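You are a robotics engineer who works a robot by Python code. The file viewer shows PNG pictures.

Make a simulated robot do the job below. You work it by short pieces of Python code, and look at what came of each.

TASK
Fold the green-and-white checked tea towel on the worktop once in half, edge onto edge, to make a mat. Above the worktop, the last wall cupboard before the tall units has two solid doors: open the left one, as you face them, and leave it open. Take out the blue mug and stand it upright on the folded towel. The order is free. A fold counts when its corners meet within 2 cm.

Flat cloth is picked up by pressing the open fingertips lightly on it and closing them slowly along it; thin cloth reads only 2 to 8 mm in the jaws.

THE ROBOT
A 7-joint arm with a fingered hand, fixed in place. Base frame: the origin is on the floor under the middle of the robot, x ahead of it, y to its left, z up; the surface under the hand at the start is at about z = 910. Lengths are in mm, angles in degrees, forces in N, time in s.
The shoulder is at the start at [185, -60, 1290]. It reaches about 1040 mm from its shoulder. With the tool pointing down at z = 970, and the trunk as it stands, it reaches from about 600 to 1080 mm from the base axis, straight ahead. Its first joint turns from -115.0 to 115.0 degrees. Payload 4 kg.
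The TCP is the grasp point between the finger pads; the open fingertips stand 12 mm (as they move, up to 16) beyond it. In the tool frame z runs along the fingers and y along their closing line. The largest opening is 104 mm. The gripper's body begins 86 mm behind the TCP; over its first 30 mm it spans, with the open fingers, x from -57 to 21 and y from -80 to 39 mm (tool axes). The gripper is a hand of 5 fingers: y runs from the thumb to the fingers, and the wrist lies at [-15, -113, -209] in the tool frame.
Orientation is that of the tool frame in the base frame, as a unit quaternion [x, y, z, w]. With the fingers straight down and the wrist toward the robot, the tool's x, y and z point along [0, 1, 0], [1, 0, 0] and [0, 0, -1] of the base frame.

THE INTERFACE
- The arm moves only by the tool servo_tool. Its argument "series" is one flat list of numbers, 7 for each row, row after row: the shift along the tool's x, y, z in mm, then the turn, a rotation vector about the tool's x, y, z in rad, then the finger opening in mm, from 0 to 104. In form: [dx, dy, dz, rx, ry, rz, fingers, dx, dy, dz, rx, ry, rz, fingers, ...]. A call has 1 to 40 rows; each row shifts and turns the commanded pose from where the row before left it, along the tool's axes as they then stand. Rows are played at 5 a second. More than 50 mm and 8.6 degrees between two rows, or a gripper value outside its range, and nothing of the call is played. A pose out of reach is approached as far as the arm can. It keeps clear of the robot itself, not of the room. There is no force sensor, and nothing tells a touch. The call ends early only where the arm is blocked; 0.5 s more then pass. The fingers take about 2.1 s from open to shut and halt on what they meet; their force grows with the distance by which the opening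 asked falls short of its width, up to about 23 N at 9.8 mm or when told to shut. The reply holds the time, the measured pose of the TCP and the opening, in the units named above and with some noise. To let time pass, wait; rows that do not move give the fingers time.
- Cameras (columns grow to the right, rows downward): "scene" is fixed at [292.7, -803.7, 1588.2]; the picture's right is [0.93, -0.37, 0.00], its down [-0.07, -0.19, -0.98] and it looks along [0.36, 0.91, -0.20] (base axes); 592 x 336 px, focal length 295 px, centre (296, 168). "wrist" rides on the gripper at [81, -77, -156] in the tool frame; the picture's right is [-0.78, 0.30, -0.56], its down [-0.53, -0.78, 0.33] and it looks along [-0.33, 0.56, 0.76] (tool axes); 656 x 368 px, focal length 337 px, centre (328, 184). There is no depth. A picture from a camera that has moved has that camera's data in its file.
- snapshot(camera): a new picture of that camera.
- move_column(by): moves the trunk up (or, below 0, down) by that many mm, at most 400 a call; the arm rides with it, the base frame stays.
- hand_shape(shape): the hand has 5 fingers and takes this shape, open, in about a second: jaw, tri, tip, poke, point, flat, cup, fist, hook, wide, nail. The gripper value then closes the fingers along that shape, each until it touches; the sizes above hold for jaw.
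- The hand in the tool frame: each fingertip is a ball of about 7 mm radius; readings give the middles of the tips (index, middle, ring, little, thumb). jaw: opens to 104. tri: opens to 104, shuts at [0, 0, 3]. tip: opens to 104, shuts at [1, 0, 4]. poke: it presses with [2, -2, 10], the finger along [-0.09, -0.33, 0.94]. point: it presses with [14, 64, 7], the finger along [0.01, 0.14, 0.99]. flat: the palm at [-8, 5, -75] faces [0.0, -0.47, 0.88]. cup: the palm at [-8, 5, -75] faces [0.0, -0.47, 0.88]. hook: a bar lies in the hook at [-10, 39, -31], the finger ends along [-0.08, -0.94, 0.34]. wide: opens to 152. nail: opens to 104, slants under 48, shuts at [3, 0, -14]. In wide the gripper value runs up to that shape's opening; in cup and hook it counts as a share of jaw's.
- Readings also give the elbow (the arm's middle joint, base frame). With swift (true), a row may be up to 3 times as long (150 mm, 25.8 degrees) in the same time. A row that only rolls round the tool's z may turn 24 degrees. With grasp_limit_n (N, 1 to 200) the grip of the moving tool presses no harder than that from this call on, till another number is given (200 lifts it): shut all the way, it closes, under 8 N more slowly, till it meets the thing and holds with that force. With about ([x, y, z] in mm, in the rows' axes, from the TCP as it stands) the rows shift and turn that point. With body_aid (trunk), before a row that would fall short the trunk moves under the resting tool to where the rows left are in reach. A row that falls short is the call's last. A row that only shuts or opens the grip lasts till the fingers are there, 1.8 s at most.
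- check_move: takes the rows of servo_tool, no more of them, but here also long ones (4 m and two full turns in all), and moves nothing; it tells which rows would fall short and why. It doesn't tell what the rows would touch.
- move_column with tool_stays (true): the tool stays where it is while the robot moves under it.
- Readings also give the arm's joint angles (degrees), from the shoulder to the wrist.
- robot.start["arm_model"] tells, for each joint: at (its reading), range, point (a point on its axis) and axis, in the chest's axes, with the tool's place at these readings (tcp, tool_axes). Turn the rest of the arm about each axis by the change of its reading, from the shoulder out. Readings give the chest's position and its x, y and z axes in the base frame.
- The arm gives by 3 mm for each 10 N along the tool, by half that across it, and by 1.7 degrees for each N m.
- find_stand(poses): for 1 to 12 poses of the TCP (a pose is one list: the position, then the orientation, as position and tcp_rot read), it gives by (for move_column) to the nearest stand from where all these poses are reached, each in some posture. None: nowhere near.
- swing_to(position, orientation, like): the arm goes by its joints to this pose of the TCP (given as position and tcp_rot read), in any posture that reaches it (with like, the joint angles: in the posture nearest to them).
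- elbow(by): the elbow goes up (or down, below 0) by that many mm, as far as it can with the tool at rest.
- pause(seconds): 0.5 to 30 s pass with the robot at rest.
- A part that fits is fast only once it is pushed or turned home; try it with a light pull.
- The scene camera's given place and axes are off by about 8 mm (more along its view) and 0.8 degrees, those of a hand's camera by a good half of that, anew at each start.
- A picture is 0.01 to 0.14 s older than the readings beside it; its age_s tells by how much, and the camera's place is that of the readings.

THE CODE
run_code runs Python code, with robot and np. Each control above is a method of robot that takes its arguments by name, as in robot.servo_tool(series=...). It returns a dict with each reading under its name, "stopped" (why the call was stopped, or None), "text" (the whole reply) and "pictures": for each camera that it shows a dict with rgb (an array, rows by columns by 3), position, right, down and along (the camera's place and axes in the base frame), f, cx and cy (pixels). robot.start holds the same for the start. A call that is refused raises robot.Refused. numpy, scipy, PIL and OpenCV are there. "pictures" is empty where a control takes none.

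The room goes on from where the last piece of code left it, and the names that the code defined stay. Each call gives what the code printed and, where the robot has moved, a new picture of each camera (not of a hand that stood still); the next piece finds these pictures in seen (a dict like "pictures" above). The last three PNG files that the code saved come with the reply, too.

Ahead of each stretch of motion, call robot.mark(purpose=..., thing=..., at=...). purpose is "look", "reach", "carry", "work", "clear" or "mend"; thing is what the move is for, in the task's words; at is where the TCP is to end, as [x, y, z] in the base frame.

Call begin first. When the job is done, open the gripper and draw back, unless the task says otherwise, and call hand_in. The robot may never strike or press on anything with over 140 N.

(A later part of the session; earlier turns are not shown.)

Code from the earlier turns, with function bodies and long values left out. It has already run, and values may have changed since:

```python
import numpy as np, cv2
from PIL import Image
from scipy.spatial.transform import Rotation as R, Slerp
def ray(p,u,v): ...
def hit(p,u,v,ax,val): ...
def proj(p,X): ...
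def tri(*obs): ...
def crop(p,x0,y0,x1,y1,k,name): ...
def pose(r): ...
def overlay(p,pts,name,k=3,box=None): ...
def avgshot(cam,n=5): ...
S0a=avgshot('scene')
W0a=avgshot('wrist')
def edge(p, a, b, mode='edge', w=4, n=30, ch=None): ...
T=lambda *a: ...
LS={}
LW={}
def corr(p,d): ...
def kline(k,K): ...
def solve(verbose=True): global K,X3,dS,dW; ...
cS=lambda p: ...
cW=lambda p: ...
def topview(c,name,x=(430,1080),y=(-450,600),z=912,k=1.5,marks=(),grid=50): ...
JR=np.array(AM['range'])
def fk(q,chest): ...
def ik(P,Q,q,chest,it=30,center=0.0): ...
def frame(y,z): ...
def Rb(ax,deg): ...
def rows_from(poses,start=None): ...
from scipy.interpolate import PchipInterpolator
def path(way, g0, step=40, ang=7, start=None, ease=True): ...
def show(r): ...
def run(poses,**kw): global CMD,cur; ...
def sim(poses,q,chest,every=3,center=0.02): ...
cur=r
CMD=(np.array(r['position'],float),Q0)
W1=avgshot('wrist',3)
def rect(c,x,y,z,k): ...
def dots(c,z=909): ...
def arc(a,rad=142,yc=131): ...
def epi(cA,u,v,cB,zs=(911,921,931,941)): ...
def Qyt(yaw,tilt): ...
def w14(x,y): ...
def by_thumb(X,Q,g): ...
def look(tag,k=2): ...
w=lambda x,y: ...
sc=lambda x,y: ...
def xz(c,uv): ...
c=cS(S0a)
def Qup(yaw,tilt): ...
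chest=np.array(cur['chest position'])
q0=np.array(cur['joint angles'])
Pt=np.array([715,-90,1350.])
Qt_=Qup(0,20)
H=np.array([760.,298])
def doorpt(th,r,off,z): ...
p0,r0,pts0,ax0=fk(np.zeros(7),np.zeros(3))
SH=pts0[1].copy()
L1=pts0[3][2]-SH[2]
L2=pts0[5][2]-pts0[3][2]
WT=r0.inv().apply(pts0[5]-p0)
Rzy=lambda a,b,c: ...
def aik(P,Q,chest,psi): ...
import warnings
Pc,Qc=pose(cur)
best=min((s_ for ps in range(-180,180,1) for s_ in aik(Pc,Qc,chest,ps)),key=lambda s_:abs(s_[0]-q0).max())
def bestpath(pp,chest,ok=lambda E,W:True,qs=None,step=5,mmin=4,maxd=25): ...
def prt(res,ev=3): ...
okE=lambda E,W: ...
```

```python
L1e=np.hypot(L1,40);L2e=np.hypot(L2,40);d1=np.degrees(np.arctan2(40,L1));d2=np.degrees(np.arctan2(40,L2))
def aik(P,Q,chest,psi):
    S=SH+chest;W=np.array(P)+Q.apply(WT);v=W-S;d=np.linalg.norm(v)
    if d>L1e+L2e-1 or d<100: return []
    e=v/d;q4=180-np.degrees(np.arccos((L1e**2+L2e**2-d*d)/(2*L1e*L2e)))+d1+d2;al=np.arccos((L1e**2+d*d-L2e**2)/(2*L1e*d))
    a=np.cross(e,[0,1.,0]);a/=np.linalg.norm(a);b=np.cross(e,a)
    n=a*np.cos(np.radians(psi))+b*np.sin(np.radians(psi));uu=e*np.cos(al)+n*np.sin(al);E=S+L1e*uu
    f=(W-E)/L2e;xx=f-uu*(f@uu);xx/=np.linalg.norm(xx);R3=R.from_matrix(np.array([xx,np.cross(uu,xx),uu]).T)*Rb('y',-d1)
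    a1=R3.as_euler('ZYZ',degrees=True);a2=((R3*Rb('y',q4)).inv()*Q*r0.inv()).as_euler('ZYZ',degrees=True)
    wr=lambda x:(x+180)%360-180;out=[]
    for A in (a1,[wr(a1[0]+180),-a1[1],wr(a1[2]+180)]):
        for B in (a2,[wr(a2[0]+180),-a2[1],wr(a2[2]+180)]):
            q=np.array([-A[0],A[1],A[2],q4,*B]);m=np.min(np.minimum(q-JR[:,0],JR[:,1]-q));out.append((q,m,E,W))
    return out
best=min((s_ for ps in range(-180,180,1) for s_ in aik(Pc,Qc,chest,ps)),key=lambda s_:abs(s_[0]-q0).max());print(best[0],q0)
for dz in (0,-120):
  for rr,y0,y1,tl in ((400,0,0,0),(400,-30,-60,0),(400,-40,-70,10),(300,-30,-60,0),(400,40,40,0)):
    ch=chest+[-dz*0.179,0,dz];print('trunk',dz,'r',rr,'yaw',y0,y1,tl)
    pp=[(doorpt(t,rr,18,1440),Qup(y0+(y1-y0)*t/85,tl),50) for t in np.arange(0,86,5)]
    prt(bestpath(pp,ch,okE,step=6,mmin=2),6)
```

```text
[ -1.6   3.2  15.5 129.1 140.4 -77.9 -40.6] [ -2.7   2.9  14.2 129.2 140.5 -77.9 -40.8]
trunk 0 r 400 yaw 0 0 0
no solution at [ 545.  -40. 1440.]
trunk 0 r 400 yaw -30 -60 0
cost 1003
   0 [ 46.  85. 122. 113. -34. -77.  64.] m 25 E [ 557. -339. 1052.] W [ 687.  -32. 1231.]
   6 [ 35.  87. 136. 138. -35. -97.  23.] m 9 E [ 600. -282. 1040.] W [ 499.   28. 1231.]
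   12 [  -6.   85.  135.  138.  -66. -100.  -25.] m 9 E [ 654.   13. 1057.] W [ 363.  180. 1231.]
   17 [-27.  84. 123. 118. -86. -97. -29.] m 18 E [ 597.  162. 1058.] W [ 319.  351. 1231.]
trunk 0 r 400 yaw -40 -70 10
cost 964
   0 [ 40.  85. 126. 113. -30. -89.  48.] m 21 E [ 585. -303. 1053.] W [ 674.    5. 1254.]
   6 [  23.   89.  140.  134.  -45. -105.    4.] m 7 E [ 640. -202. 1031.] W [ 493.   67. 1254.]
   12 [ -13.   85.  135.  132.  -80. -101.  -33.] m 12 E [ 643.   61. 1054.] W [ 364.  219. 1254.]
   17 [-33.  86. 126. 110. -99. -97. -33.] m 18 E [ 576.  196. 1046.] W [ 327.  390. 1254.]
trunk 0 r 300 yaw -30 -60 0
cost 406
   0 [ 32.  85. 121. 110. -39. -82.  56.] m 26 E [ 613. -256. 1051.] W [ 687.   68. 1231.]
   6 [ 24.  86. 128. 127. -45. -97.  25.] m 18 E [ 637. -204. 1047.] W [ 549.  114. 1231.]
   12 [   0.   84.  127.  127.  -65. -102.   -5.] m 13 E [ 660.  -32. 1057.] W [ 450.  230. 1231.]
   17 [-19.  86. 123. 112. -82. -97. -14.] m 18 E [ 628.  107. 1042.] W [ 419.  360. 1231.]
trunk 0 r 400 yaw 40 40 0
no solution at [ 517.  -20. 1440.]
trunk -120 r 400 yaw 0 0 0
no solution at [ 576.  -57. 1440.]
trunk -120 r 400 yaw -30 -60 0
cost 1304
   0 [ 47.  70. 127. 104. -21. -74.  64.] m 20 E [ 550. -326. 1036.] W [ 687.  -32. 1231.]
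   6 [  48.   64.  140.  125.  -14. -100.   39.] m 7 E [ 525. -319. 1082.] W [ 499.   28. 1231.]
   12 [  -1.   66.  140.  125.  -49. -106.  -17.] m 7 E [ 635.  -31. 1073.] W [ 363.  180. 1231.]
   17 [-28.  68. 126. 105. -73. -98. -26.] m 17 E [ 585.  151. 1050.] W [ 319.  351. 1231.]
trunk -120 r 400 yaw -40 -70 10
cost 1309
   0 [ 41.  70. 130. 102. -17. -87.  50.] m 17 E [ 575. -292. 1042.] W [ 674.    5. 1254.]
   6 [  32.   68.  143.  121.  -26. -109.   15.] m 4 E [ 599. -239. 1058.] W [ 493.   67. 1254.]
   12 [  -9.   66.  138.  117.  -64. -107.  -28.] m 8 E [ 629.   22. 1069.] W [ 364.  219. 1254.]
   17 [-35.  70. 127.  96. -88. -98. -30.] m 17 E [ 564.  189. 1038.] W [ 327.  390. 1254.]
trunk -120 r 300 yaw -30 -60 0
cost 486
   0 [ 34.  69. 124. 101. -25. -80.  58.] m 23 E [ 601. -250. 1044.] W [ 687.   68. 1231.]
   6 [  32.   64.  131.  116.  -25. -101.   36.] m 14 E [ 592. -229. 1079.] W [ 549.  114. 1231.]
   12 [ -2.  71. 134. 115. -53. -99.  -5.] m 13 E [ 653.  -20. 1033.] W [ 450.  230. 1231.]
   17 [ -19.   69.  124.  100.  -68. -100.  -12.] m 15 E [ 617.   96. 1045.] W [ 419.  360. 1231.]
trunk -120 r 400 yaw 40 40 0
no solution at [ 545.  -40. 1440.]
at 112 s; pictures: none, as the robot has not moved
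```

```python
Pw,Qw_=pose(r33);cw=cW(W33)
CAMP=Qw_.inv().apply(cw['position']-Pw);CAMR=Qw_.inv().as_matrix()@np.array([cw['right'],cw['down'],cw['along']]).T;print(CAMP)
def camat(P,Q):
    M=Q.as_matrix()@CAMR;return dict(position=np.array(P)+Q.apply(CAMP),right=M[:,0],down=M[:,1],along=M[:,2],f=336.6,cx=328,cy=184)
tgt=np.array([778,-120,1440.])
for nm,P,Q in [('a',(700,-70,1375),Qup(30,25)),('b',(700,-70,1375),Qup(40,15)),('c',(705,-90,1380),Rb('x',-30)*Qup(20,20)),('d',(705,-90,1380),Rb('x',30)*Qup(0,25)),('e',(715,-90,1380),Qup(-35,15))]:
    c=camat(P,Q);sols=[s_ for ps in range(-180,180,4) for s_ in aik(P,Q,chest,ps) if s_[1]>8 and okE(s_[2],s_[3])]
    sols.sort(key=lambda s_:np.sum((s_[0]-q0)**2))
    print(nm,'cam',c['position'].round(),'uv',proj(c,tgt).round(),[ (s_[0].round(),s_[2].round()) for s_ in sols[:1]])
```

```text
[  81.3  -73.2 -148.1]
a cam [ 629. -205. 1272.] uv [175. 193.] [(array([  0., -10., -16., 134., 138.,  75.,  36.]), array([ 205.,  -71., 1415.]))]
b cam [ 669. -202. 1251.] uv [167. 186.] [(array([ 81.,  74., 118., 132., 146.,  33., -32.]), array([ 335., -454., 1124.]))]
c cam [ 621. -249. 1340.] uv [210. 156.] [(array([ -7.,  -9., -30., 127., 121.,  71.,  19.]), array([ 207.,  -85., 1414.]))]
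d cam [ 576. -109. 1250.] uv [288. 228.] [(array([ -98.,   49., -125.,  134.,   -4.,  -44., -100.]), array([ 232.,  246., 1287.]))]
e cam [ 579.  -94. 1256.] uv [311. 214.] [(array([ -82.,   59., -110.,  129.,   37.,  -46., -158.]), array([ 326.,  288., 1220.]))]
at 112 s; pictures: none, as the robot has not moved
```

```python
def jpath(qs,chest,g0,g1,step=45,ang=8):
    qs=np.array(qs,float);d=np.r_[0,np.cumsum(np.linalg.norm(np.diff(qs,axis=0),axis=1))];f=PchipInterpolator(d/d[-1],qs)
    tt=np.linspace(0,1,300);F=[fk(f(t),chest) for t in tt];off=CMD[0]-F[0][0];dR=CMD[1]*F[0][1].inv()
    Ps=np.array([x[0]+off*(1-t) for x,t in zip(F,tt)]);Qs=R.concatenate([R.from_rotvec(dR.as_rotvec()*(1-t))*x[1] for x,t in zip(F,tt)])
    c=np.r_[0,np.cumsum(np.maximum(np.linalg.norm(np.diff(Ps,axis=0),axis=1)/step,np.degrees((Qs[:-1].inv()*Qs[1:]).magnitude())/ang))]
    n=int(np.ceil(c[-1]+1));w=np.ones(n);w[0]=w[-1]=.5;uu=np.interp(np.cumsum(w)/w.sum()*c[-1],c,tt).clip(0,1);sl=Slerp(tt,Qs)
    return [(np.array([np.interp(t,tt,Ps[:,k]) for k in range(3)]),sl(t),g0+(g1-g0)*t) for t in uu],[f(t) for t in uu]
Pl=np.array([700,-70,1370.]);Ql=Qup(30,27)
sols=sorted([s_ for ps in range(-180,180,2) for s_ in aik(Pl,Ql,chest,ps) if s_[1]>8],key=lambda s_:np.sum((s_[0]-q0)**2));q1=sols[0][0];print(q1)
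pp,qq=jpath([q0,q1],chest,64,64)
for k in list(range(0,len(pp),3))+[len(pp)-1]:
    P,Q,g=pp[k];print(k,P.round(),'idx',(P+Q.apply([6,40,10])).round(),'cam',(P+Q.apply(CAMP)).round())
ck=robot.check_move(series=rows_from(pp))['text'];print(len(pp),ck)
```

```text
[ 97.6  54.2 119.5 134.5 155.9  35.8 -23.6]
0 [586. -89. 981.] idx [ 583. -130.  975.] cam [ 683.  -21. 1122.]
3 [631. -19. 893.] idx [632. -56. 873.] cam [ 711.   -3. 1059.]
6 [665.  51. 872.] idx [669.  25. 839.] cam [ 724.    1. 1039.]
9 [702. 102. 910.] idx [709.  89. 871.] cam [ 731.  -10. 1053.]
12 [739. 119. 993.] idx [752. 118. 953.] cam [ 731.  -37. 1091.]
15 [ 763.   95. 1105.] idx [ 785.  104. 1070.] cam [ 719.  -80. 1144.]
18 [ 760.   38. 1221.] idx [ 790.   53. 1196.] cam [ 692. -131. 1199.]
21 [ 727.  -33. 1325.] idx [ 763.  -17. 1310.] cam [ 651. -183. 1249.]
23 [ 700.  -70. 1370.] idx [ 738.  -55. 1361.] cam [ 626. -207. 1272.]
24 every row is in reach
fingertips at the last pose, as now bent (base frame): [[734.0, -57.0, 1355.0], [725.0, -42.0, 1355.0], [716.0, -28.0, 1353.0], [705.0, -17.0, 1340.0], [669.0, -87.0, 1390.0]]
at 112 s; pictures: scene, wrist
```

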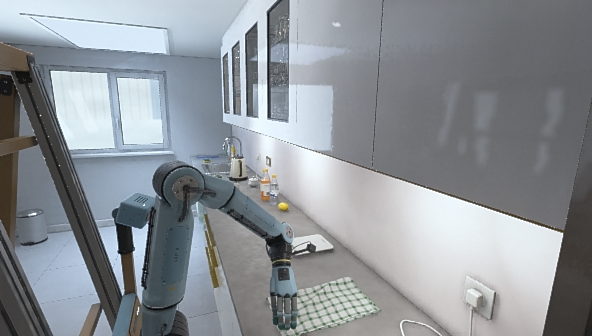

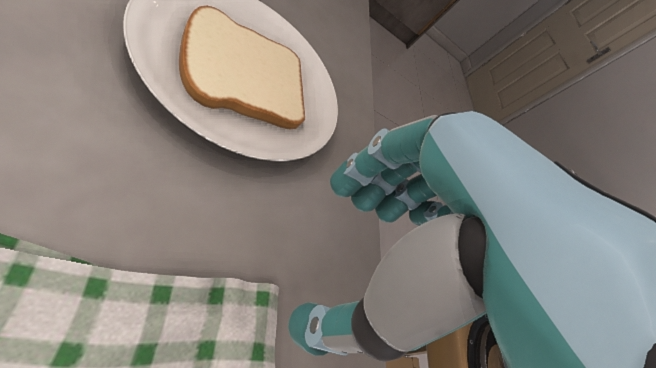

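```python
Pl=np.array([712,-70,1365.]);Ql=Qup(30,25)
sols=sorted([s_ for ps in range(-180,180,2) for s_ in aik(Pl,Ql,chest,ps) if s_[1]>5],key=lambda s_:np.sum((s_[0]-q0)**2));q1=sols[0][0];print(q1)
qm=(q0+q1)/2;qm[3]-=5
pp,qq=jpath([q0,qm,q1],chest,64,64)
zmin=1e9
for k,(P,Q,g) in enumerate(pp):
    pts=[P+Q.apply(x) for x in ([6,48,12],[-50,48,-10],[0,-48,12],CAMP)];zmin=min(zmin,min(p[2] for p in pts))
    if k%3==0 or k==len(pp)-1: print(k,P.round(),'idx',pts[0].round(),'thumb',pts[2].round(),'cam',pts[3].round())
ck=robot.check_move(series=rows_from(pp))['text'];print(len(pp),zmin,ck)
```

```text
[  0.3  -7.4 -15.5 133.8 138.3  76.9  35.1]
0 [589. -96. 996.] idx [ 584. -145.  989.] thumb [600. -51. 980.] cam [ 681.  -28. 1141.]
3 [664. -79. 999.] idx [ 662. -126.  981.] thumb [681. -33. 997.] cam [ 700.  -47. 1177.]
6 [ 732.  -63. 1028.] idx [ 736. -104. 1000.] thumb [ 749.  -19. 1042.] cam [ 706.  -72. 1210.]
9 [ 785.  -50. 1080.] idx [ 798.  -83. 1045.] thumb [ 796.  -11. 1109.] cam [ 703. -101. 1237.]
12 [ 816.  -42. 1152.] idx [ 840.  -65. 1115.] thumb [ 816.  -14. 1192.] cam [ 695. -131. 1258.]
15 [ 817.  -42. 1229.] idx [ 852.  -53. 1195.] thumb [ 804.  -27. 1274.] cam [ 681. -161. 1268.]
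18 [ 785.  -51. 1300.] idx [ 828.  -47. 1275.] thumb [ 760.  -51. 1342.] cam [ 665. -186. 1268.]
21 [ 724.  -67. 1358.] idx [ 770.  -50. 1346.] thumb [ 692.  -83. 1391.] cam [ 645. -203. 1263.]
22 [ 712.  -70. 1365.] idx [ 757.  -51. 1356.] thumb [ 679.  -89. 1397.] cam [ 641. -205. 1262.]
23 979.9242555076979 every row is in reach
fingertips at the last pose, as now bent (base frame): [[747.0, -57.0, 1352.0], [738.0, -42.0, 1352.0], [728.0, -28.0, 1349.0], [719.0, -16.0, 1336.0], [681.0, -87.0, 1384.0]]
at 112 s; pictures: scene, wrist
```

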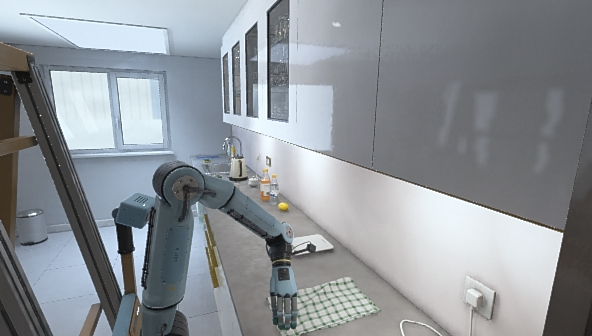

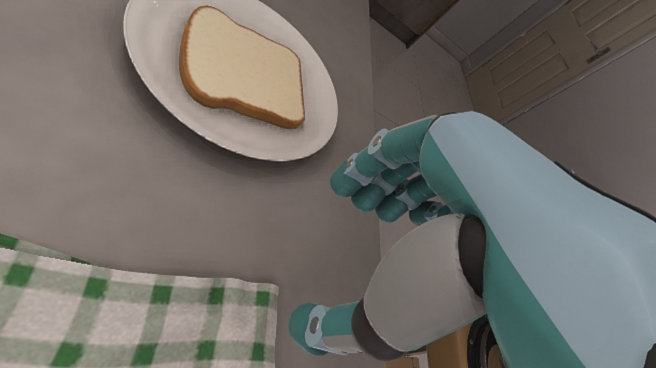

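```python
robot.mark(purpose='reach',thing='left cupboard door',at=[712,-70,1365])
r=run(pp);robot.snapshot(camera='wrist')
W34=avgshot('wrist',3);S34=avgshot('scene',3);r34=r
Image.fromarray(W34['rgb']).resize((656*3,368*3),Image.BICUBIC).save('a.png');crop(S34,255,225,395,336,8,'b.png')
```

```text
stopped None t 117.1 pos [711.7, -71.0, 1364.6] gap 63.4 
 q [-11.4, -8.1, -26.3, 133.8, 137.9, 75.6, 34.0] elbow [221.7, -82.2, 1415.9] chest [240.7, -0.3, 990.1] 
 tips [[6.7, 39.0, 4.4], [-10.3, 38.8, 3.5], [-27.3, 38.8, 1.3], [-43.9, 42.5, -12.3], [-1.0, -39.8, 2.7]]
 err [-0.1 -0.8 -0.8] [ 0.2  0.3 -0.1]
at 117 s; pictures: scene, wrist, a.png, b.png
```

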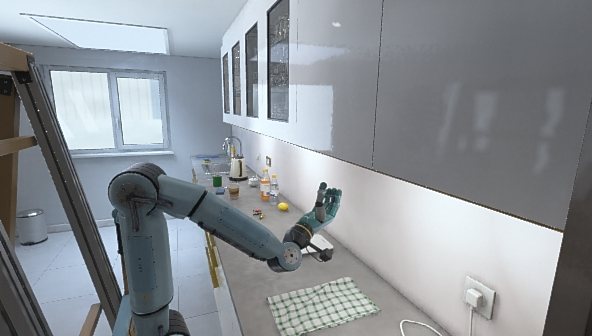

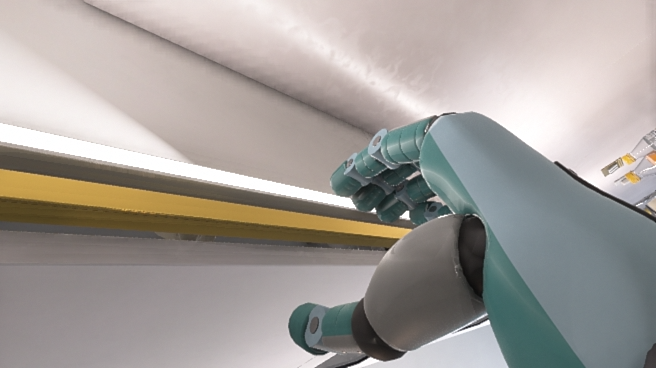

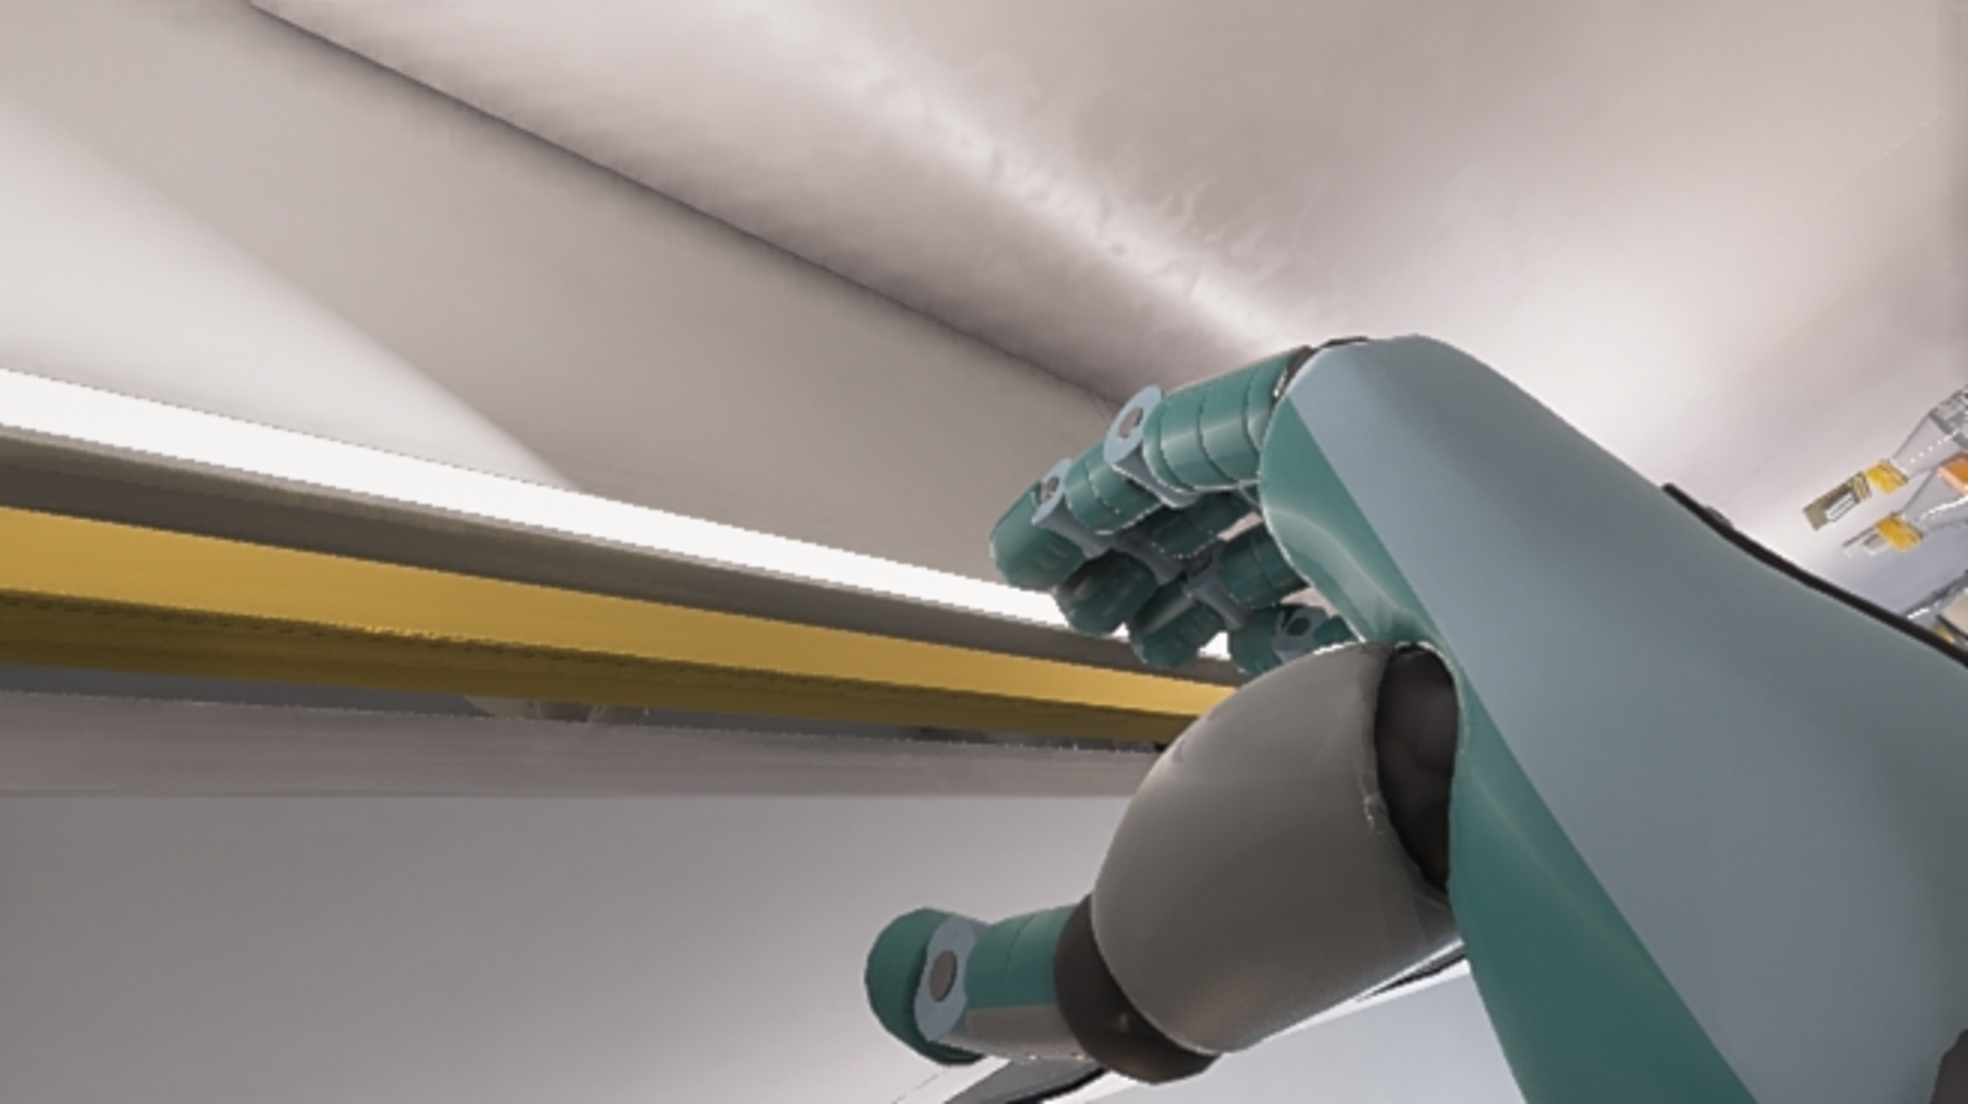

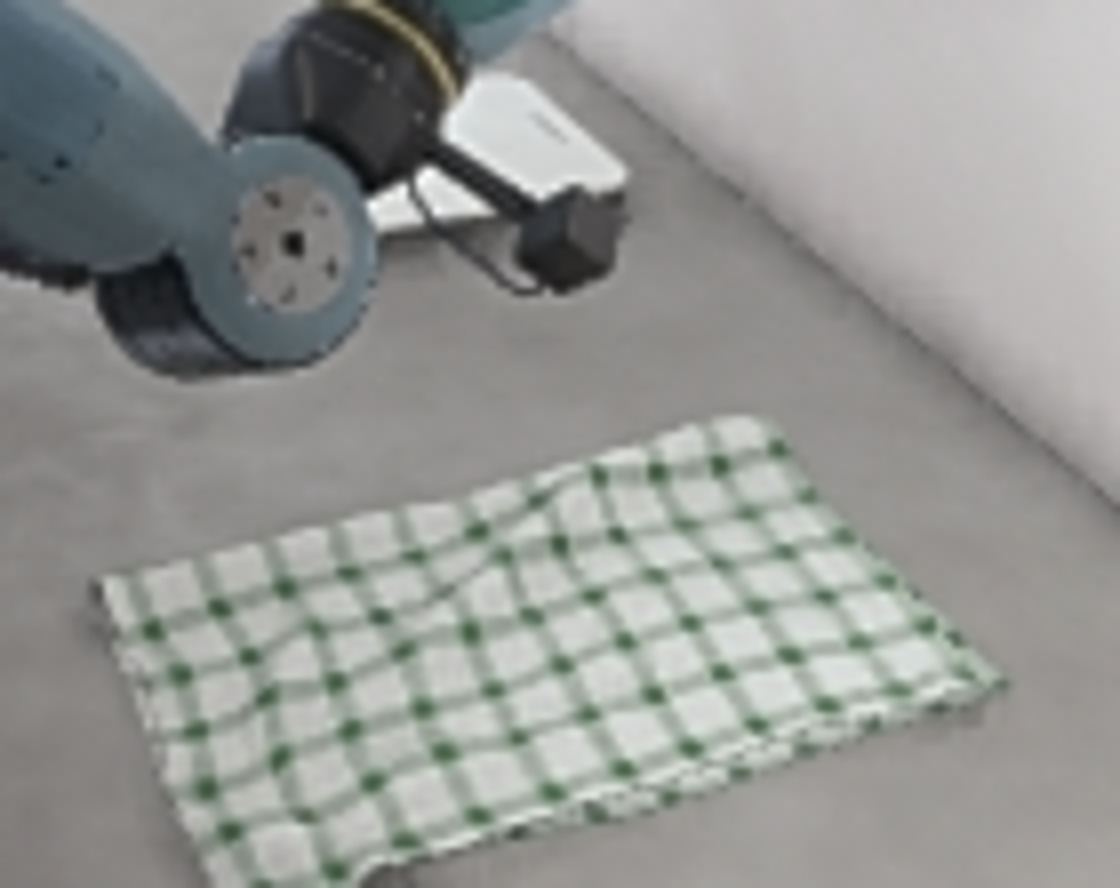

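```python
c=cW(W34);print(c['position'])
# rectify: project on plane z=1448, rows = x
topview(c,'a.png',x=(730,860),y=(-260,100),z=1448,k=4.5,grid=20)
im,X,Y=rect(c,(730,900),(-150,-100),1448,4);pr=im.astype(float).mean(1);g=np.linalg.norm(np.gradient(pr,axis=0),axis=1)
from scipy.signal import find_peaks
o=c['position']
for i in find_peaks(g,height=1.0,distance=5)[0]:
    x=X[i,0];s_=(1448-o[2])/(x-o[0]);print('x@1448 %.1f'%x,'g %.1f'%g[i],pr[min(i+6,len(pr)-1)].round(),'->',pr[max(i-6,0)].round(),' x@1435 %.1f x@1460 %.1f'%(x-13/s_,x+12/s_))
im=Image.fromarray((255*(W34['rgb'][180:280,0:300]/255.)**0.6).astype('u1')).resize((1800,600),Image.BICUBIC);im.save('b.png')
print(hit(c,252/3,3/3,0,1054),hit(c,1120/3,398/3,0,1054))
```

```text
[ 638.6 -207.3 1262.3]
x@1448 838.8 g 4.9 [230. 225. 223.] -> [218. 211. 209.]  x@1435 824.7 x@1460 851.7
x@1448 837.2 g 14.4 [246. 244. 243.] -> [211. 205. 203.]  x@1435 823.3 x@1460 850.1
x@1448 822.8 g 28.3 [167. 157. 151.] -> [248. 245. 244.]  x@1435 809.9 x@1460 834.7
x@1448 821.2 g 1.2 [139. 128. 117.] -> [200. 194. 190.]  x@1435 808.5 x@1460 833.1
x@1448 819.8 g 18.0 [107.  96.  81.] -> [167. 157. 151.]  x@1435 807.1 x@1460 831.5
x@1448 815.2 g 3.3 [82. 75. 65.] -> [101.  91.  77.]  x@1435 802.9 x@1460 826.7
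x@1448 804.5 g 3.4 [112.  92.  59.] -> [78. 71. 61.]  x@1435 792.9 x@1460 815.2
x@1448 802.8 g 27.2 [177. 143.  77.] -> [71. 62. 49.]  x@1435 791.3 x@1460 813.4
x@1448 801.5 g 5.0 [174. 138.  67.] -> [112.  92.  59.]  x@1435 790.1 x@1460 812.0
x@1448 786.0 g 3.6 [139. 111.  55.] -> [167. 132.  63.]  x@1435 775.7 x@1460 795.5
x@1448 784.8 g 15.6 [93. 73. 35.] -> [168. 133.  64.]  x@1435 774.5 x@1460 794.2
x@1448 783.5 g 13.7 [76. 60. 30.] -> [161. 130.  68.]  x@1435 773.4 x@1460 792.9
x@1448 781.2 g 3.3 [85. 69. 36.] -> [81. 63. 30.]  x@1435 771.3 x@1460 790.5
x@1448 776.5 g 1.1 [82. 66. 33.] -> [87. 70. 36.]  x@1435 766.8 x@1460 785.4
x@1448 770.0 g 4.0 [80. 73. 66.] -> [86. 69. 36.]  x@1435 760.8 x@1460 778.5
x@1448 766.0 g 1.1 [89. 83. 78.] -> [79. 74. 68.]  x@1435 757.1 x@1460 774.2
x@1448 764.5 g 10.4 [98. 91. 88.] -> [77. 72. 67.]  x@1435 755.7 x@1460 772.6
x@1448 760.2 g 1.5 [109. 101.  99.] -> [100.  93.  91.]  x@1435 751.7 x@1460 768.1
x@1448 755.0 g 1.2 [114. 106. 104.] -> [109. 102.  99.]  x@1435 746.8 x@1460 762.5
x@1448 753.5 g 1.1 [114. 106. 104.] -> [112. 104. 102.]  x@1435 745.5 x@1460 760.9
x@1448 748.0 g 1.7 [119. 112. 113.] -> [118. 110. 108.]  x@1435 740.3 x@1460 755.1
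x@1448 746.8 g 1.5 [131. 125. 126.] -> [119. 111. 109.]  x@1435 739.2 x@1460 753.7
x@1448 745.5 g 7.0 [134. 128. 129.] -> [121. 114. 113.]  x@1435 738.0 x@1460 752.4
[1054.  -172.6 1460. ] [1054.   314.  1457.8]
at 117 s; pictures: a.png, b.png
```

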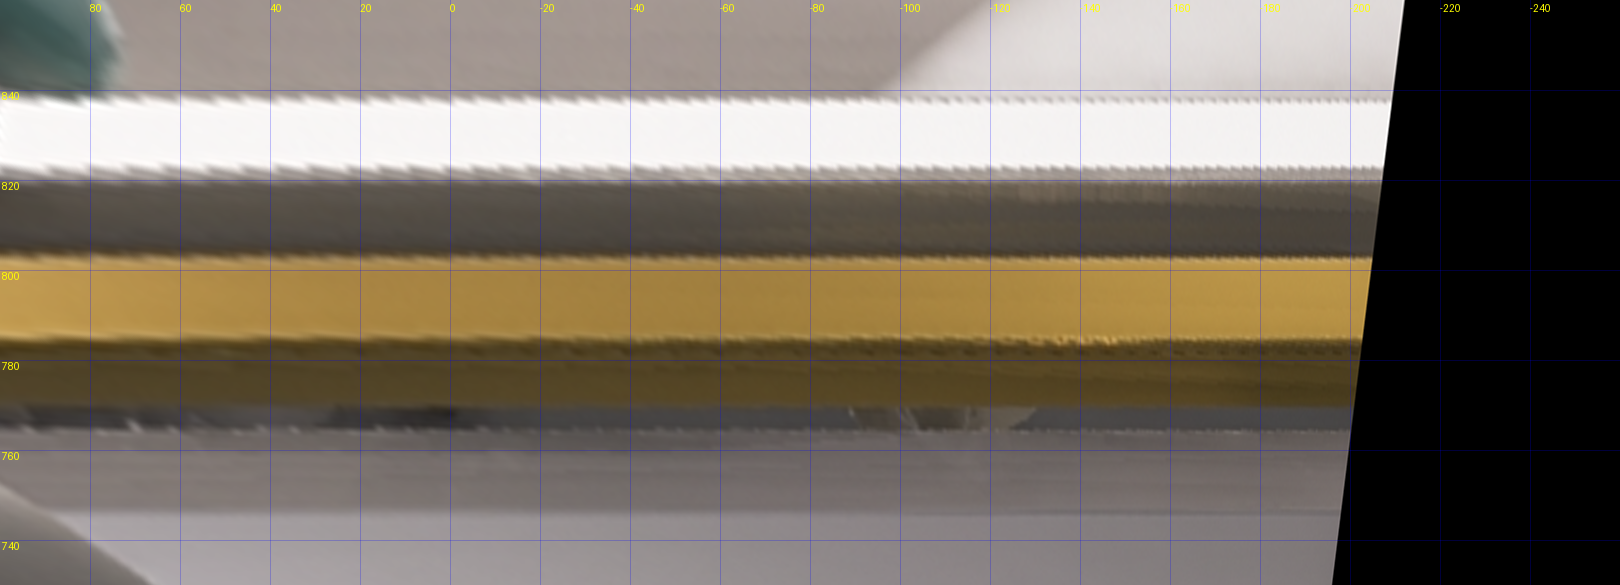

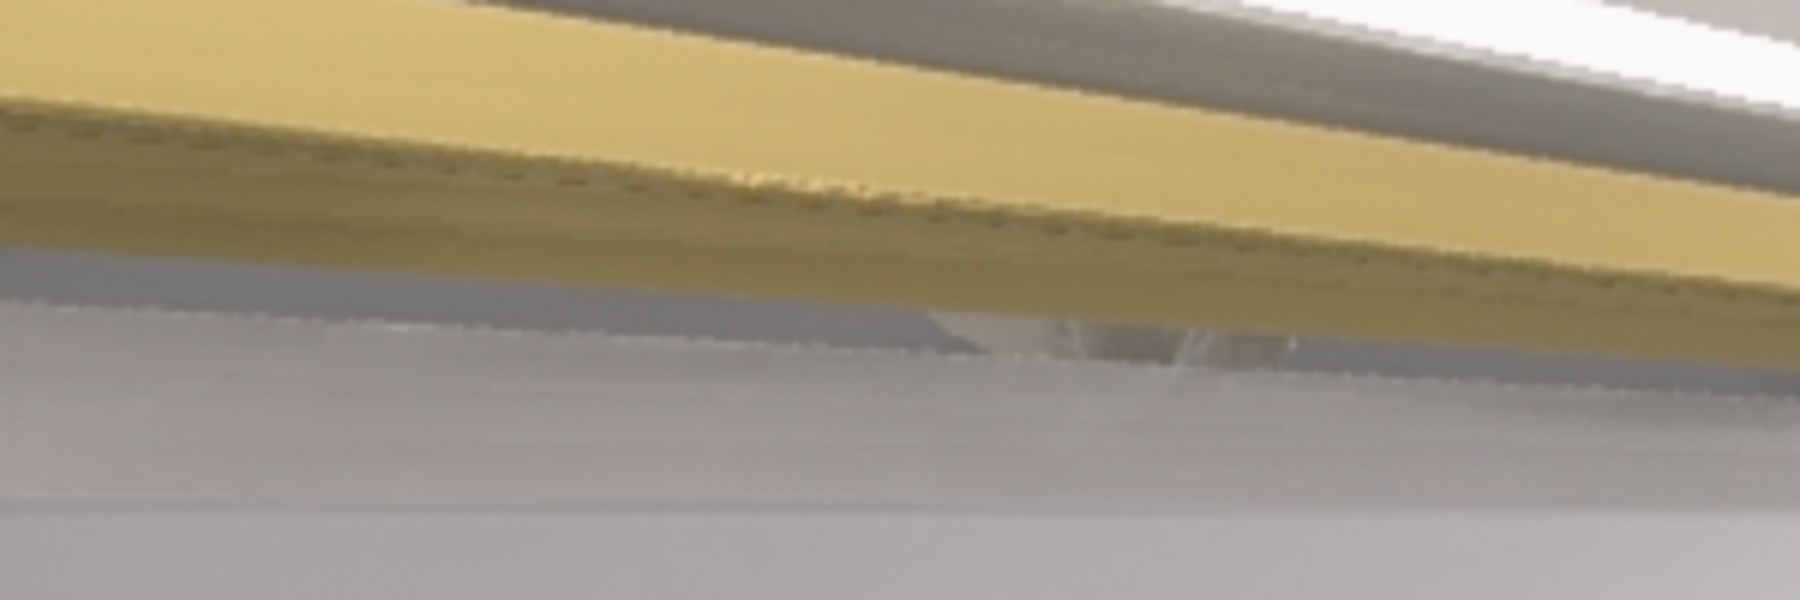

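```python
from scipy.spatial import cKDTree
R0i=r0.inv().as_matrix();Ry_d1=Rb('y',-d1).as_matrix()
def zyz(M):
    return np.degrees(np.stack([np.arctan2(M[...,1,2],M[...,0,2]),np.arccos(M[...,2,2].clip(-1,1)),np.arctan2(M[...,2,1],-M[...,2,0])],-1))
def vik(Ps,Ms,chest,psis=np.arange(-180,180,5)):
    S=SH+chest;W=Ps+Ms@WT;v=W-S;d=np.linalg.norm(v,axis=1);ok=(d<L1e+L2e-2)&(d>200);I=np.where(ok)[0]
    W,v,d,Ms=W[ok],v[ok],d[ok],Ms[ok];e=v/d[:,None]
    q4=np.pi-np.arccos((L1e**2+L2e**2-d*d)/(2*L1e*L2e))+np.radians(d1+d2);al=np.arccos((L1e**2+d*d-L2e**2)/(2*L1e*d))
    a=np.cross(e,[0,1.,0]);a/=np.linalg.norm(a,axis=1)[:,None];b=np.cross(e,a);ps=np.radians(psis)[None,:,None]
    n=a[:,None]*np.cos(ps)+b[:,None]*np.sin(ps);uu=e[:,None]*np.cos(al)[:,None,None]+n*np.sin(al)[:,None,None];E=S+L1e*uu
    f=(W[:,None]-E)/L2e;xx=f-uu*(f*uu).sum(-1,keepdims=True);xx/=np.linalg.norm(xx,axis=-1,keepdims=True)
    R3=np.stack([xx,np.cross(uu,xx),uu],-1)@Ry_d1;R4=R3@R.from_rotvec(np.outer(q4,[0,1,0])).as_matrix()[:,None]
    A=zyz(R3);B=zyz(np.swapaxes(R4,-1,-2)@(Ms@R0i)[:,None]);wr=lambda x:(x+180)%360-180
    fl=lambda X:np.stack([wr(X[...,0]+180),-X[...,1],wr(X[...,2]+180)],-1);out=[]
    for A_ in (A,fl(A)):
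        for B_ in (B,fl(B)):
            out.append(np.concatenate([A_*[-1,1,1],np.broadcast_to(np.degrees(q4)[:,None,None],A.shape[:2]+(1,)),B_],-1))
    q=np.stack(out,2);m=np.minimum(q-JR[:,0],JR[:,1]-q).min(-1)
    i,j,k=np.where(m>0)
    return dict(q=q[i,j,k],m=m[i,j,k],E=E[i,j],W=W[i],i=I[i])
def dp(layers,costs,qs=None,ws=.05,rad=28):
    c=costs[0]+(0 if qs is None else ws*((layers[0]-qs)**2).sum(1));bk=[]
    for n_,(A,B) in enumerate(zip(layers,layers[1:])):
        good=np.where(np.isfinite(c))[0]
        if len(B)==0 or len(good)==0: break
        dd,ii=cKDTree(A[good]).query(B,k=min(40,len(good)),distance_upper_bound=rad);dd=dd.reshape(len(B),-1);ii=ii.reshape(len(B),-1)
        M=np.r_[c[good],np.inf][ii]+.3*dd**2;j=M.argmin(1);c2=M[np.arange(len(B)),j]+costs[n_+1]
        if not np.isfinite(c2).any(): break
        bk.append(np.r_[good,0][ii[np.arange(len(B)),j]]);c=c2
    i=int(c.argmin());tot=c[i];idx=[i]
    for b_ in bk[::-1]: i=b_[i];idx.append(i)
    return tot,idx[::-1]
H=np.array([756.,296])
TIP=np.array([-3,58,3.])
def doorDP(rr,dz,qs,show=True):
    ch=chest+[-dz*0.179,0,dz];Ls=[];Cs=[];Meta=[];ths=np.arange(0,86,5)
    for th in ths:
        ys=np.arange(-15,16,5) if th==0 else np.arange(-25,min(15+th*2,65)+1,5)
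        ts=[40,45] if th==0 else np.arange(max(-15,45-th*4),46,5)
        par=np.array([(y,t,l) for y in ys for t in ts for l in ((0,) if th==0 else (-10,0,10))],float)
        Qs=R.from_euler('z',(par[:,0]-th)[:,None],degrees=True)*R.from_euler('y',par[:,1:2],degrees=True)*R.from_euler('x',par[:,2:3],degrees=True)*frame([1,0,0],[0,0,1])
        Ms=Qs.as_matrix();Ps=doorpt(th,rr,17,1455)-Ms@TIP;o=vik(Ps,Ms,ch)
        k=(o['m']>3)&(o['E'][:,0]>130)&((o['E'][:,0]<370)|(o['E'][:,2]>1040))&(o['E'][:,2]>800)&(o['E'][:,1]>-420)
        o={a:b[k] for a,b in o.items()};o['par']=par[o['i']];Meta.append(o);Ls.append(o['q'])
        Cs.append(np.maximum(0,18-o['m'])**2*.3+.005*o['par'][:,0]**2+.03*o['par'][:,2]**2)
    if len(Ls[0])==0: print('r',rr,'dz',dz,'no start');return
    tot,idx=dp(Ls,Cs,qs);print('r',rr,'dz',dz,'reaches',ths[len(idx)-1],'cost',round(tot))
    if show:
        for n_,i in enumerate(idx):
            if n_%3==0 or n_==len(idx)-1: o=Meta[n_];print('   th',ths[n_],o['par'][i],o['q'][i].round(),'m',round(o['m'][i]),'E',o['E'][i].round(),'W',o['W'][i].round())
qc=np.array(cur['joint angles'])
for dz in (0,-200):
    for rr in (430,330): doorDP(rr,dz,qc)
```

```text
r 430 dz 0 reaches 85 cost 2433
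   th 0 [-15.  40.   0.] [ -90.   44. -136.  115.  130.   35.   86.] m 11 E [ 268.  216. 1313.] W [ 517.  -53. 1403.]
   th 15 [-20.  35.  10.] [-101.   58. -139.  119.  123.   -1.  101.] m 8 E [ 202.  282. 1241.] W [ 477.   65. 1384.]
   th 30 [-25.  20.  10.] [ -99.   74. -137.  125.  109.  -20.  118.] m 10 E [ 202.  338. 1137.] W [ 463.  133. 1319.]
   th 45 [-25.   5.  10.] [-102.   84. -136.  130.  102.  -37.  119.] m 10 E [ 182.  356. 1061.] W [ 445.  174. 1264.]
   th 60 [-20.  -5.  10.] [-104.   95. -138.  130.  103.  -43.  108.] m 8 E [163. 358. 984.] W [ 414.  225. 1234.]
   th 75 [-25. -10.  10.] [-103.  100. -138.  123.  106.  -53.   83.] m 9 E [168. 357. 944.] W [ 416.  291. 1221.]
   th 85 [-15. -15.  10.] [-105.  104. -139.  117.  107.  -52.   75.] m 7 E [156. 351. 919.] W [ 397.  344. 1211.]
r 330 dz 0 reaches 85 cost 2067
   th 0 [-15.  40.   0.] [ -99.   50. -134.  113.  126.   22.   94.] m 13 E [ 222.  250. 1282.] W [ 517.   47. 1403.]
   th 15 [-25.  25.  10.] [ -94.   70. -130.  113.  129.  -13.  108.] m 17 E [ 243.  330. 1159.] W [ 532.  166. 1340.]
   th 30 [-25.  15.  10.] [ -96.   78. -130.  115.  123.  -29.  110.] m 16 E [ 231.  351. 1101.] W [ 520.  209. 1300.]
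   th 45 [-20.   5.  10.] [ -98.   86. -131.  118.  119.  -38.  109.] m 14 E [ 215.  361. 1044.] W [ 499.  242. 1264.]
   th 60 [-20.  -5.  10.] [ -98.   92. -130.  117.  113.  -50.  102.] m 14 E [ 214.  365. 1004.] W [ 500.  275. 1234.]
   th 75 [-15. -10.  10.] [ -98.   97. -132.  112.  115.  -55.   87.] m 14 E [214. 364. 966.] W [ 490.  327. 1221.]
   th 85 [ -5. -15.  10.] [ -99.   99. -132.  109.  113.  -56.   85.] m 13 E [200. 362. 953.] W [ 477.  362. 1211.]
r 430 dz -200 reaches 85 cost 5011
   th 0 [-15.  40.   0.] [ 81.  35. 144.  82.  67. -65.  57.] m 3 E [ 335. -273. 1155.] W [ 517.  -53. 1403.]
   th 15 [-25.  15.  10.] [  66.   38.  139.  100.   19. -101.   68.] m 8 E [ 395. -265. 1144.] W [ 524.   54. 1300.]
   th 30 [-25.  -5.  10.] [  58.   45.  139.  112.  -13. -106.   46.] m 8 E [ 444. -284. 1112.] W [ 508.   68. 1234.]
   th 45 [-25. -10.  10.] [  43.   46.  139.  114.  -32. -106.   15.] m 8 E [ 502. -236. 1106.] W [ 464.  122. 1221.]
   th 60 [-15. -15.  10.] [  25.   45.  135.  114.  -42. -101.   -5.] m 12 E [ 541. -153. 1110.] W [ 410.  187. 1211.]
   th 75 [-10. -15.  10.] [   6.   40.  121.  105.  -50. -100.  -18.] m 15 E [ 535.  -53. 1129.] W [ 384.  284. 1211.]
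   th 85 [-15. -15.  10.] [ -3.  37. 109.  96. -53. -98. -28.] m 17 E [ 516.   -8. 1138.] W [ 397.  344. 1211.]
r 330 dz -200 reaches 85 cost 1952
   th 0 [-15.  45.   0.] [-17. -12.   5.  74. 114. -41.  55.] m 6 E [ 226.  -72. 1213.] W [ 514.   48. 1426.]
   th 15 [-20.  45.   0.] [-21. -11.  17.  72.  93. -73.  63.] m 7 E [ 233.  -64. 1214.] W [ 472.  138. 1426.]
   th 30 [-15.  45.   0.] [-28.  -8.  25.  70.  82. -95.  61.] m 10 E [ 246.  -57. 1215.] W [ 422.  202. 1426.]
   th 45 [ 5. 45.  0.] [ -33.   -9.   35.   70.   79. -104.   58.] m 9 E [ 232.  -62. 1214.] W [ 335.  234. 1426.]
   th 60 [30. 40.  0.] [ -38.  -10.   44.   73.   75. -106.   60.] m 8 E [ 224.  -65. 1213.] W [ 253.  261. 1403.]
   th 75 [ 45.  25. -10.] [ -43.   -8.   47.   83.   64. -103.   58.] m 10 E [ 230.  -63. 1214.] W [ 217.  295. 1336.]
   th 85 [ 65.  25. -10.] [ -46.   -4.   52.   80.   62. -101.   59.] m 14 E [ 249.  -43. 1215.] W [ 190.  310. 1336.]
at 117 s; pictures: none, as the robot has not moved
```

```python
import inspect
from PIL import Image
s=robot.snapshot(camera="scene"); w=robot.snapshot(camera="wrist")
ps=s['pictures']['scene']; pw=w['pictures']['wrist']
Image.fromarray(ps['rgb']).resize((1184,672),Image.LANCZOS).save('a.png')
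Image.fromarray(pw['rgb']).resize((1312,736),Image.LANCZOS).save('b.png')
print(w['text'])
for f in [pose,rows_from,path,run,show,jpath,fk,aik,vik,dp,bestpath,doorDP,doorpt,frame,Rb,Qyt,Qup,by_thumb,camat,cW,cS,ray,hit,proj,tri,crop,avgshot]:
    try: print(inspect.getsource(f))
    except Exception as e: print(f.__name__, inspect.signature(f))
```

```text
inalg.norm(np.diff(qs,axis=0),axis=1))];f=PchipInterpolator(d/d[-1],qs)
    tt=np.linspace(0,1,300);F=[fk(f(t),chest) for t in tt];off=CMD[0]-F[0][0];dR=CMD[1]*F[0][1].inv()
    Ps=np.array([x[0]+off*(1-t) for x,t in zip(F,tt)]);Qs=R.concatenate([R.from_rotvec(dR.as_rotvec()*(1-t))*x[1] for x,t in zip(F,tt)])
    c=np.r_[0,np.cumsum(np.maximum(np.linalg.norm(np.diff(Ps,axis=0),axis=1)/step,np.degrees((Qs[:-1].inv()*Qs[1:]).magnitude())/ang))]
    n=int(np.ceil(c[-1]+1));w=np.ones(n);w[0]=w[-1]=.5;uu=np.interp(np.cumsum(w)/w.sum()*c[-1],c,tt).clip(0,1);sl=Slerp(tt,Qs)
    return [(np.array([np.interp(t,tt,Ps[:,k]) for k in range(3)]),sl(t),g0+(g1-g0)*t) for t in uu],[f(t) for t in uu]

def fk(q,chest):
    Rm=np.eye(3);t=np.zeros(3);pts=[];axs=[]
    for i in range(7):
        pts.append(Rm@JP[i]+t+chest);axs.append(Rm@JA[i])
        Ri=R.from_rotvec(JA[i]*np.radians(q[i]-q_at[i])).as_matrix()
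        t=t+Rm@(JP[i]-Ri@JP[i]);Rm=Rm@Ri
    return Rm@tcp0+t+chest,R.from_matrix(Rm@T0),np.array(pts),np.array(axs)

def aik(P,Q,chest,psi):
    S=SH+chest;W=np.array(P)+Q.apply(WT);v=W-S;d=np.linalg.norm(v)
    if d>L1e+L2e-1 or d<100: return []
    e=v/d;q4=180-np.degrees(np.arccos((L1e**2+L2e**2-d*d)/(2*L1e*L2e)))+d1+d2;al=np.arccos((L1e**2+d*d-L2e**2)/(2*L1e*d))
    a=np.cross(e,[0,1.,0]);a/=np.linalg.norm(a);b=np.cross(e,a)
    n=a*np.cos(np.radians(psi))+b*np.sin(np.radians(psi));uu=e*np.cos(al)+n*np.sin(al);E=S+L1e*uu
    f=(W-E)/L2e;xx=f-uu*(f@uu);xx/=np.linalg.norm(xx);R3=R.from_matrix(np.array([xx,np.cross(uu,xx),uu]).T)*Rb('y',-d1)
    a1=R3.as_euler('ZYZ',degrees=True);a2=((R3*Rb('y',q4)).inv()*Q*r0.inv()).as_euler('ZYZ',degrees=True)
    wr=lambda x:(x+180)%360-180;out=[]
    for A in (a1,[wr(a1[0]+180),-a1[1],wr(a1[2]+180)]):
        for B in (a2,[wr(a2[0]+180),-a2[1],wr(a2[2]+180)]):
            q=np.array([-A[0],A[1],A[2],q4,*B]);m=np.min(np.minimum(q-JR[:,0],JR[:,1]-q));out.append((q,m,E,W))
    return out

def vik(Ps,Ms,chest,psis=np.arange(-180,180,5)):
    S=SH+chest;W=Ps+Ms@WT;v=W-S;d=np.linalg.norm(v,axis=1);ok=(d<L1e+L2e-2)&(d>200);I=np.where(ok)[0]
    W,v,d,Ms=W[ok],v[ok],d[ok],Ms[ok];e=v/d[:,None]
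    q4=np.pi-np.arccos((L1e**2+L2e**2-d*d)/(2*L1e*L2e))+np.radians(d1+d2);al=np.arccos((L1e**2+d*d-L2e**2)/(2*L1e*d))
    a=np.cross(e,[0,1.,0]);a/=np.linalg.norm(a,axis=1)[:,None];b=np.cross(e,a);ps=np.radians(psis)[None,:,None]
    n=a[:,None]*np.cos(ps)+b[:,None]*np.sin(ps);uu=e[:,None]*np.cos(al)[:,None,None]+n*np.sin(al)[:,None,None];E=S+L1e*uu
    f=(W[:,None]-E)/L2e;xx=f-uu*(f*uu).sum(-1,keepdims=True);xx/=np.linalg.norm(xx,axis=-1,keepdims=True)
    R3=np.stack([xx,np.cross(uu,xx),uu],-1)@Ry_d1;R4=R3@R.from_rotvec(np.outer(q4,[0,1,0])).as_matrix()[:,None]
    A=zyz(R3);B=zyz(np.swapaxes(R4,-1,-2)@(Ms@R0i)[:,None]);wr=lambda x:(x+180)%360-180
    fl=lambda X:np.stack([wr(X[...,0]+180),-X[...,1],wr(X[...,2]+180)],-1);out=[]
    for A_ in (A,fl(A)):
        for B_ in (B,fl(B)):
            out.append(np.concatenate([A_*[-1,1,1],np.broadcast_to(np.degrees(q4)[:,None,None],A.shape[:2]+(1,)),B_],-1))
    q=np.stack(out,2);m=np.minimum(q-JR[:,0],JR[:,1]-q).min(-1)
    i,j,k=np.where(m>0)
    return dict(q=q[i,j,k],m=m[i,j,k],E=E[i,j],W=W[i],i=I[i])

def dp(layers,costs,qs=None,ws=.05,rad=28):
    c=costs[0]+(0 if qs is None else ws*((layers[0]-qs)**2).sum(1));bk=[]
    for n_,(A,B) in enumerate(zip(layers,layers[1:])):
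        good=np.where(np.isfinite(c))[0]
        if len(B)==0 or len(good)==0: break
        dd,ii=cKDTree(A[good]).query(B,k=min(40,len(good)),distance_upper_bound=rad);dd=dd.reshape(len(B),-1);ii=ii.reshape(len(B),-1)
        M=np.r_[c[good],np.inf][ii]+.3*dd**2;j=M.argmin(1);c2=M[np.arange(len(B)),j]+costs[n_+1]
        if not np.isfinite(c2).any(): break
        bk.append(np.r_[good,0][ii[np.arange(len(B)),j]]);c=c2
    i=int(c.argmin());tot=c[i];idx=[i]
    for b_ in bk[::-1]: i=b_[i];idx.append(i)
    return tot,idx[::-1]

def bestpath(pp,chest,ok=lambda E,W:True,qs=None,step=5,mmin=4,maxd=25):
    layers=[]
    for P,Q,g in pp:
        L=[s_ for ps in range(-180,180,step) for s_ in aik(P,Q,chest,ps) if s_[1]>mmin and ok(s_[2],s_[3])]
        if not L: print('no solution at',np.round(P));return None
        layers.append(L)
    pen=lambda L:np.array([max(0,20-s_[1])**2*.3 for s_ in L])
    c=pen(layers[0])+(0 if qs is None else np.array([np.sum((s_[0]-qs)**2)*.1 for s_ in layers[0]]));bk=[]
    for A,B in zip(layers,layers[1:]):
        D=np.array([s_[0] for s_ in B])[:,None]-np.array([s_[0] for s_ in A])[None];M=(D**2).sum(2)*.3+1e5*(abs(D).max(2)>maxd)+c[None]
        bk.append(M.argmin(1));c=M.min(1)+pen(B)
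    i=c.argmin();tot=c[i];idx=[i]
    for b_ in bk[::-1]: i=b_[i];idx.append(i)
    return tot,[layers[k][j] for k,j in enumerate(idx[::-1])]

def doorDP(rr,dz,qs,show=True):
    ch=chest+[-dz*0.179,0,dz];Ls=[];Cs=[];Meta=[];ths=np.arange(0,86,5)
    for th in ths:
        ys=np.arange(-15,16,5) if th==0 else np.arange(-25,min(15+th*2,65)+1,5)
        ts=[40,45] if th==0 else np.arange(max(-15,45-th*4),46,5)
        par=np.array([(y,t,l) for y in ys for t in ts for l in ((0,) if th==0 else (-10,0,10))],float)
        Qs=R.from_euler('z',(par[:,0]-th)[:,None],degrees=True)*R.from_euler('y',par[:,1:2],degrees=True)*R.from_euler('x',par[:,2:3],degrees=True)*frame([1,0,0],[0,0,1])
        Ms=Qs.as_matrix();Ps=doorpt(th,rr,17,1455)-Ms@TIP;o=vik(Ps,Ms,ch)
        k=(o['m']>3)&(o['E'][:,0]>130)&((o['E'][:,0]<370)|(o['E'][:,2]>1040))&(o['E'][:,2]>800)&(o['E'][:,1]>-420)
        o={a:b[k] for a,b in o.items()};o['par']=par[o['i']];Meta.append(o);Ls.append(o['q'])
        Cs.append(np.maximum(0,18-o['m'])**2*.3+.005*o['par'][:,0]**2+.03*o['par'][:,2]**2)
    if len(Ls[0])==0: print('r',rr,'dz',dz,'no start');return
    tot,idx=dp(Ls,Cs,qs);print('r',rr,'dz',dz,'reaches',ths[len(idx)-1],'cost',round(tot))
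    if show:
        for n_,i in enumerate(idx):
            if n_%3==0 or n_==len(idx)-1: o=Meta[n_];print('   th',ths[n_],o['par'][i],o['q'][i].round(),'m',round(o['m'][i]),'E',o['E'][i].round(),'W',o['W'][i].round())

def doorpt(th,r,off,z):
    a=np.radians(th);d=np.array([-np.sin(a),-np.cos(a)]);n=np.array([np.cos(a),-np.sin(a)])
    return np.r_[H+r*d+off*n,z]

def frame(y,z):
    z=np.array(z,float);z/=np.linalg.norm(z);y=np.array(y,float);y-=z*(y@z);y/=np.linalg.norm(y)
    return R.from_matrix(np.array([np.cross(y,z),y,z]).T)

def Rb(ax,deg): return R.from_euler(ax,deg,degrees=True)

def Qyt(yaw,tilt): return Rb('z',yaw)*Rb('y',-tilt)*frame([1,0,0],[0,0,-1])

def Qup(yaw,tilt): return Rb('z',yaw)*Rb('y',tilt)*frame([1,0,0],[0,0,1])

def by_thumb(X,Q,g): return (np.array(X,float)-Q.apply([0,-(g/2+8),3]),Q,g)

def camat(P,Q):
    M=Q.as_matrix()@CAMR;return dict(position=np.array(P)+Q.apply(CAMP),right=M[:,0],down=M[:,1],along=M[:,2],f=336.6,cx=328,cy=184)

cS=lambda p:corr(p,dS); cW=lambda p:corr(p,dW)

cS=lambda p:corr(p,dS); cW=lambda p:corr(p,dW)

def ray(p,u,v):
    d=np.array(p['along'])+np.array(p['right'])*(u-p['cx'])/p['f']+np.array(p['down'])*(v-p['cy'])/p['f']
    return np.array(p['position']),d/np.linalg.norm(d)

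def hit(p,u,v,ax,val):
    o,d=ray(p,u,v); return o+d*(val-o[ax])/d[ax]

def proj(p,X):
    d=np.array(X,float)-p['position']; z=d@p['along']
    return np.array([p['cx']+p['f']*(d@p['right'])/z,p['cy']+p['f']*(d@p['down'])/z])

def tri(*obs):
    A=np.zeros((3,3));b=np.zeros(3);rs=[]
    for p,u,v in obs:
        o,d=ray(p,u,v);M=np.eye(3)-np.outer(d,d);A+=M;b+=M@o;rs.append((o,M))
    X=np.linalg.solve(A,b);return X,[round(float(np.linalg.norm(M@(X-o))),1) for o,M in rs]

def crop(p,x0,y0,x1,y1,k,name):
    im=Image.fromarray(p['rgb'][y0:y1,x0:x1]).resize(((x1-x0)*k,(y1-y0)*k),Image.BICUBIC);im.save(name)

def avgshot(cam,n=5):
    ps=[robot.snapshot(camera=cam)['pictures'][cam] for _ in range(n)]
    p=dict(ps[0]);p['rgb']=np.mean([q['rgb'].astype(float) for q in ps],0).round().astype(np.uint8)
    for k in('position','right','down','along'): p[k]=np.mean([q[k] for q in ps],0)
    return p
at 117 s; pictures: a.png, b.png
```

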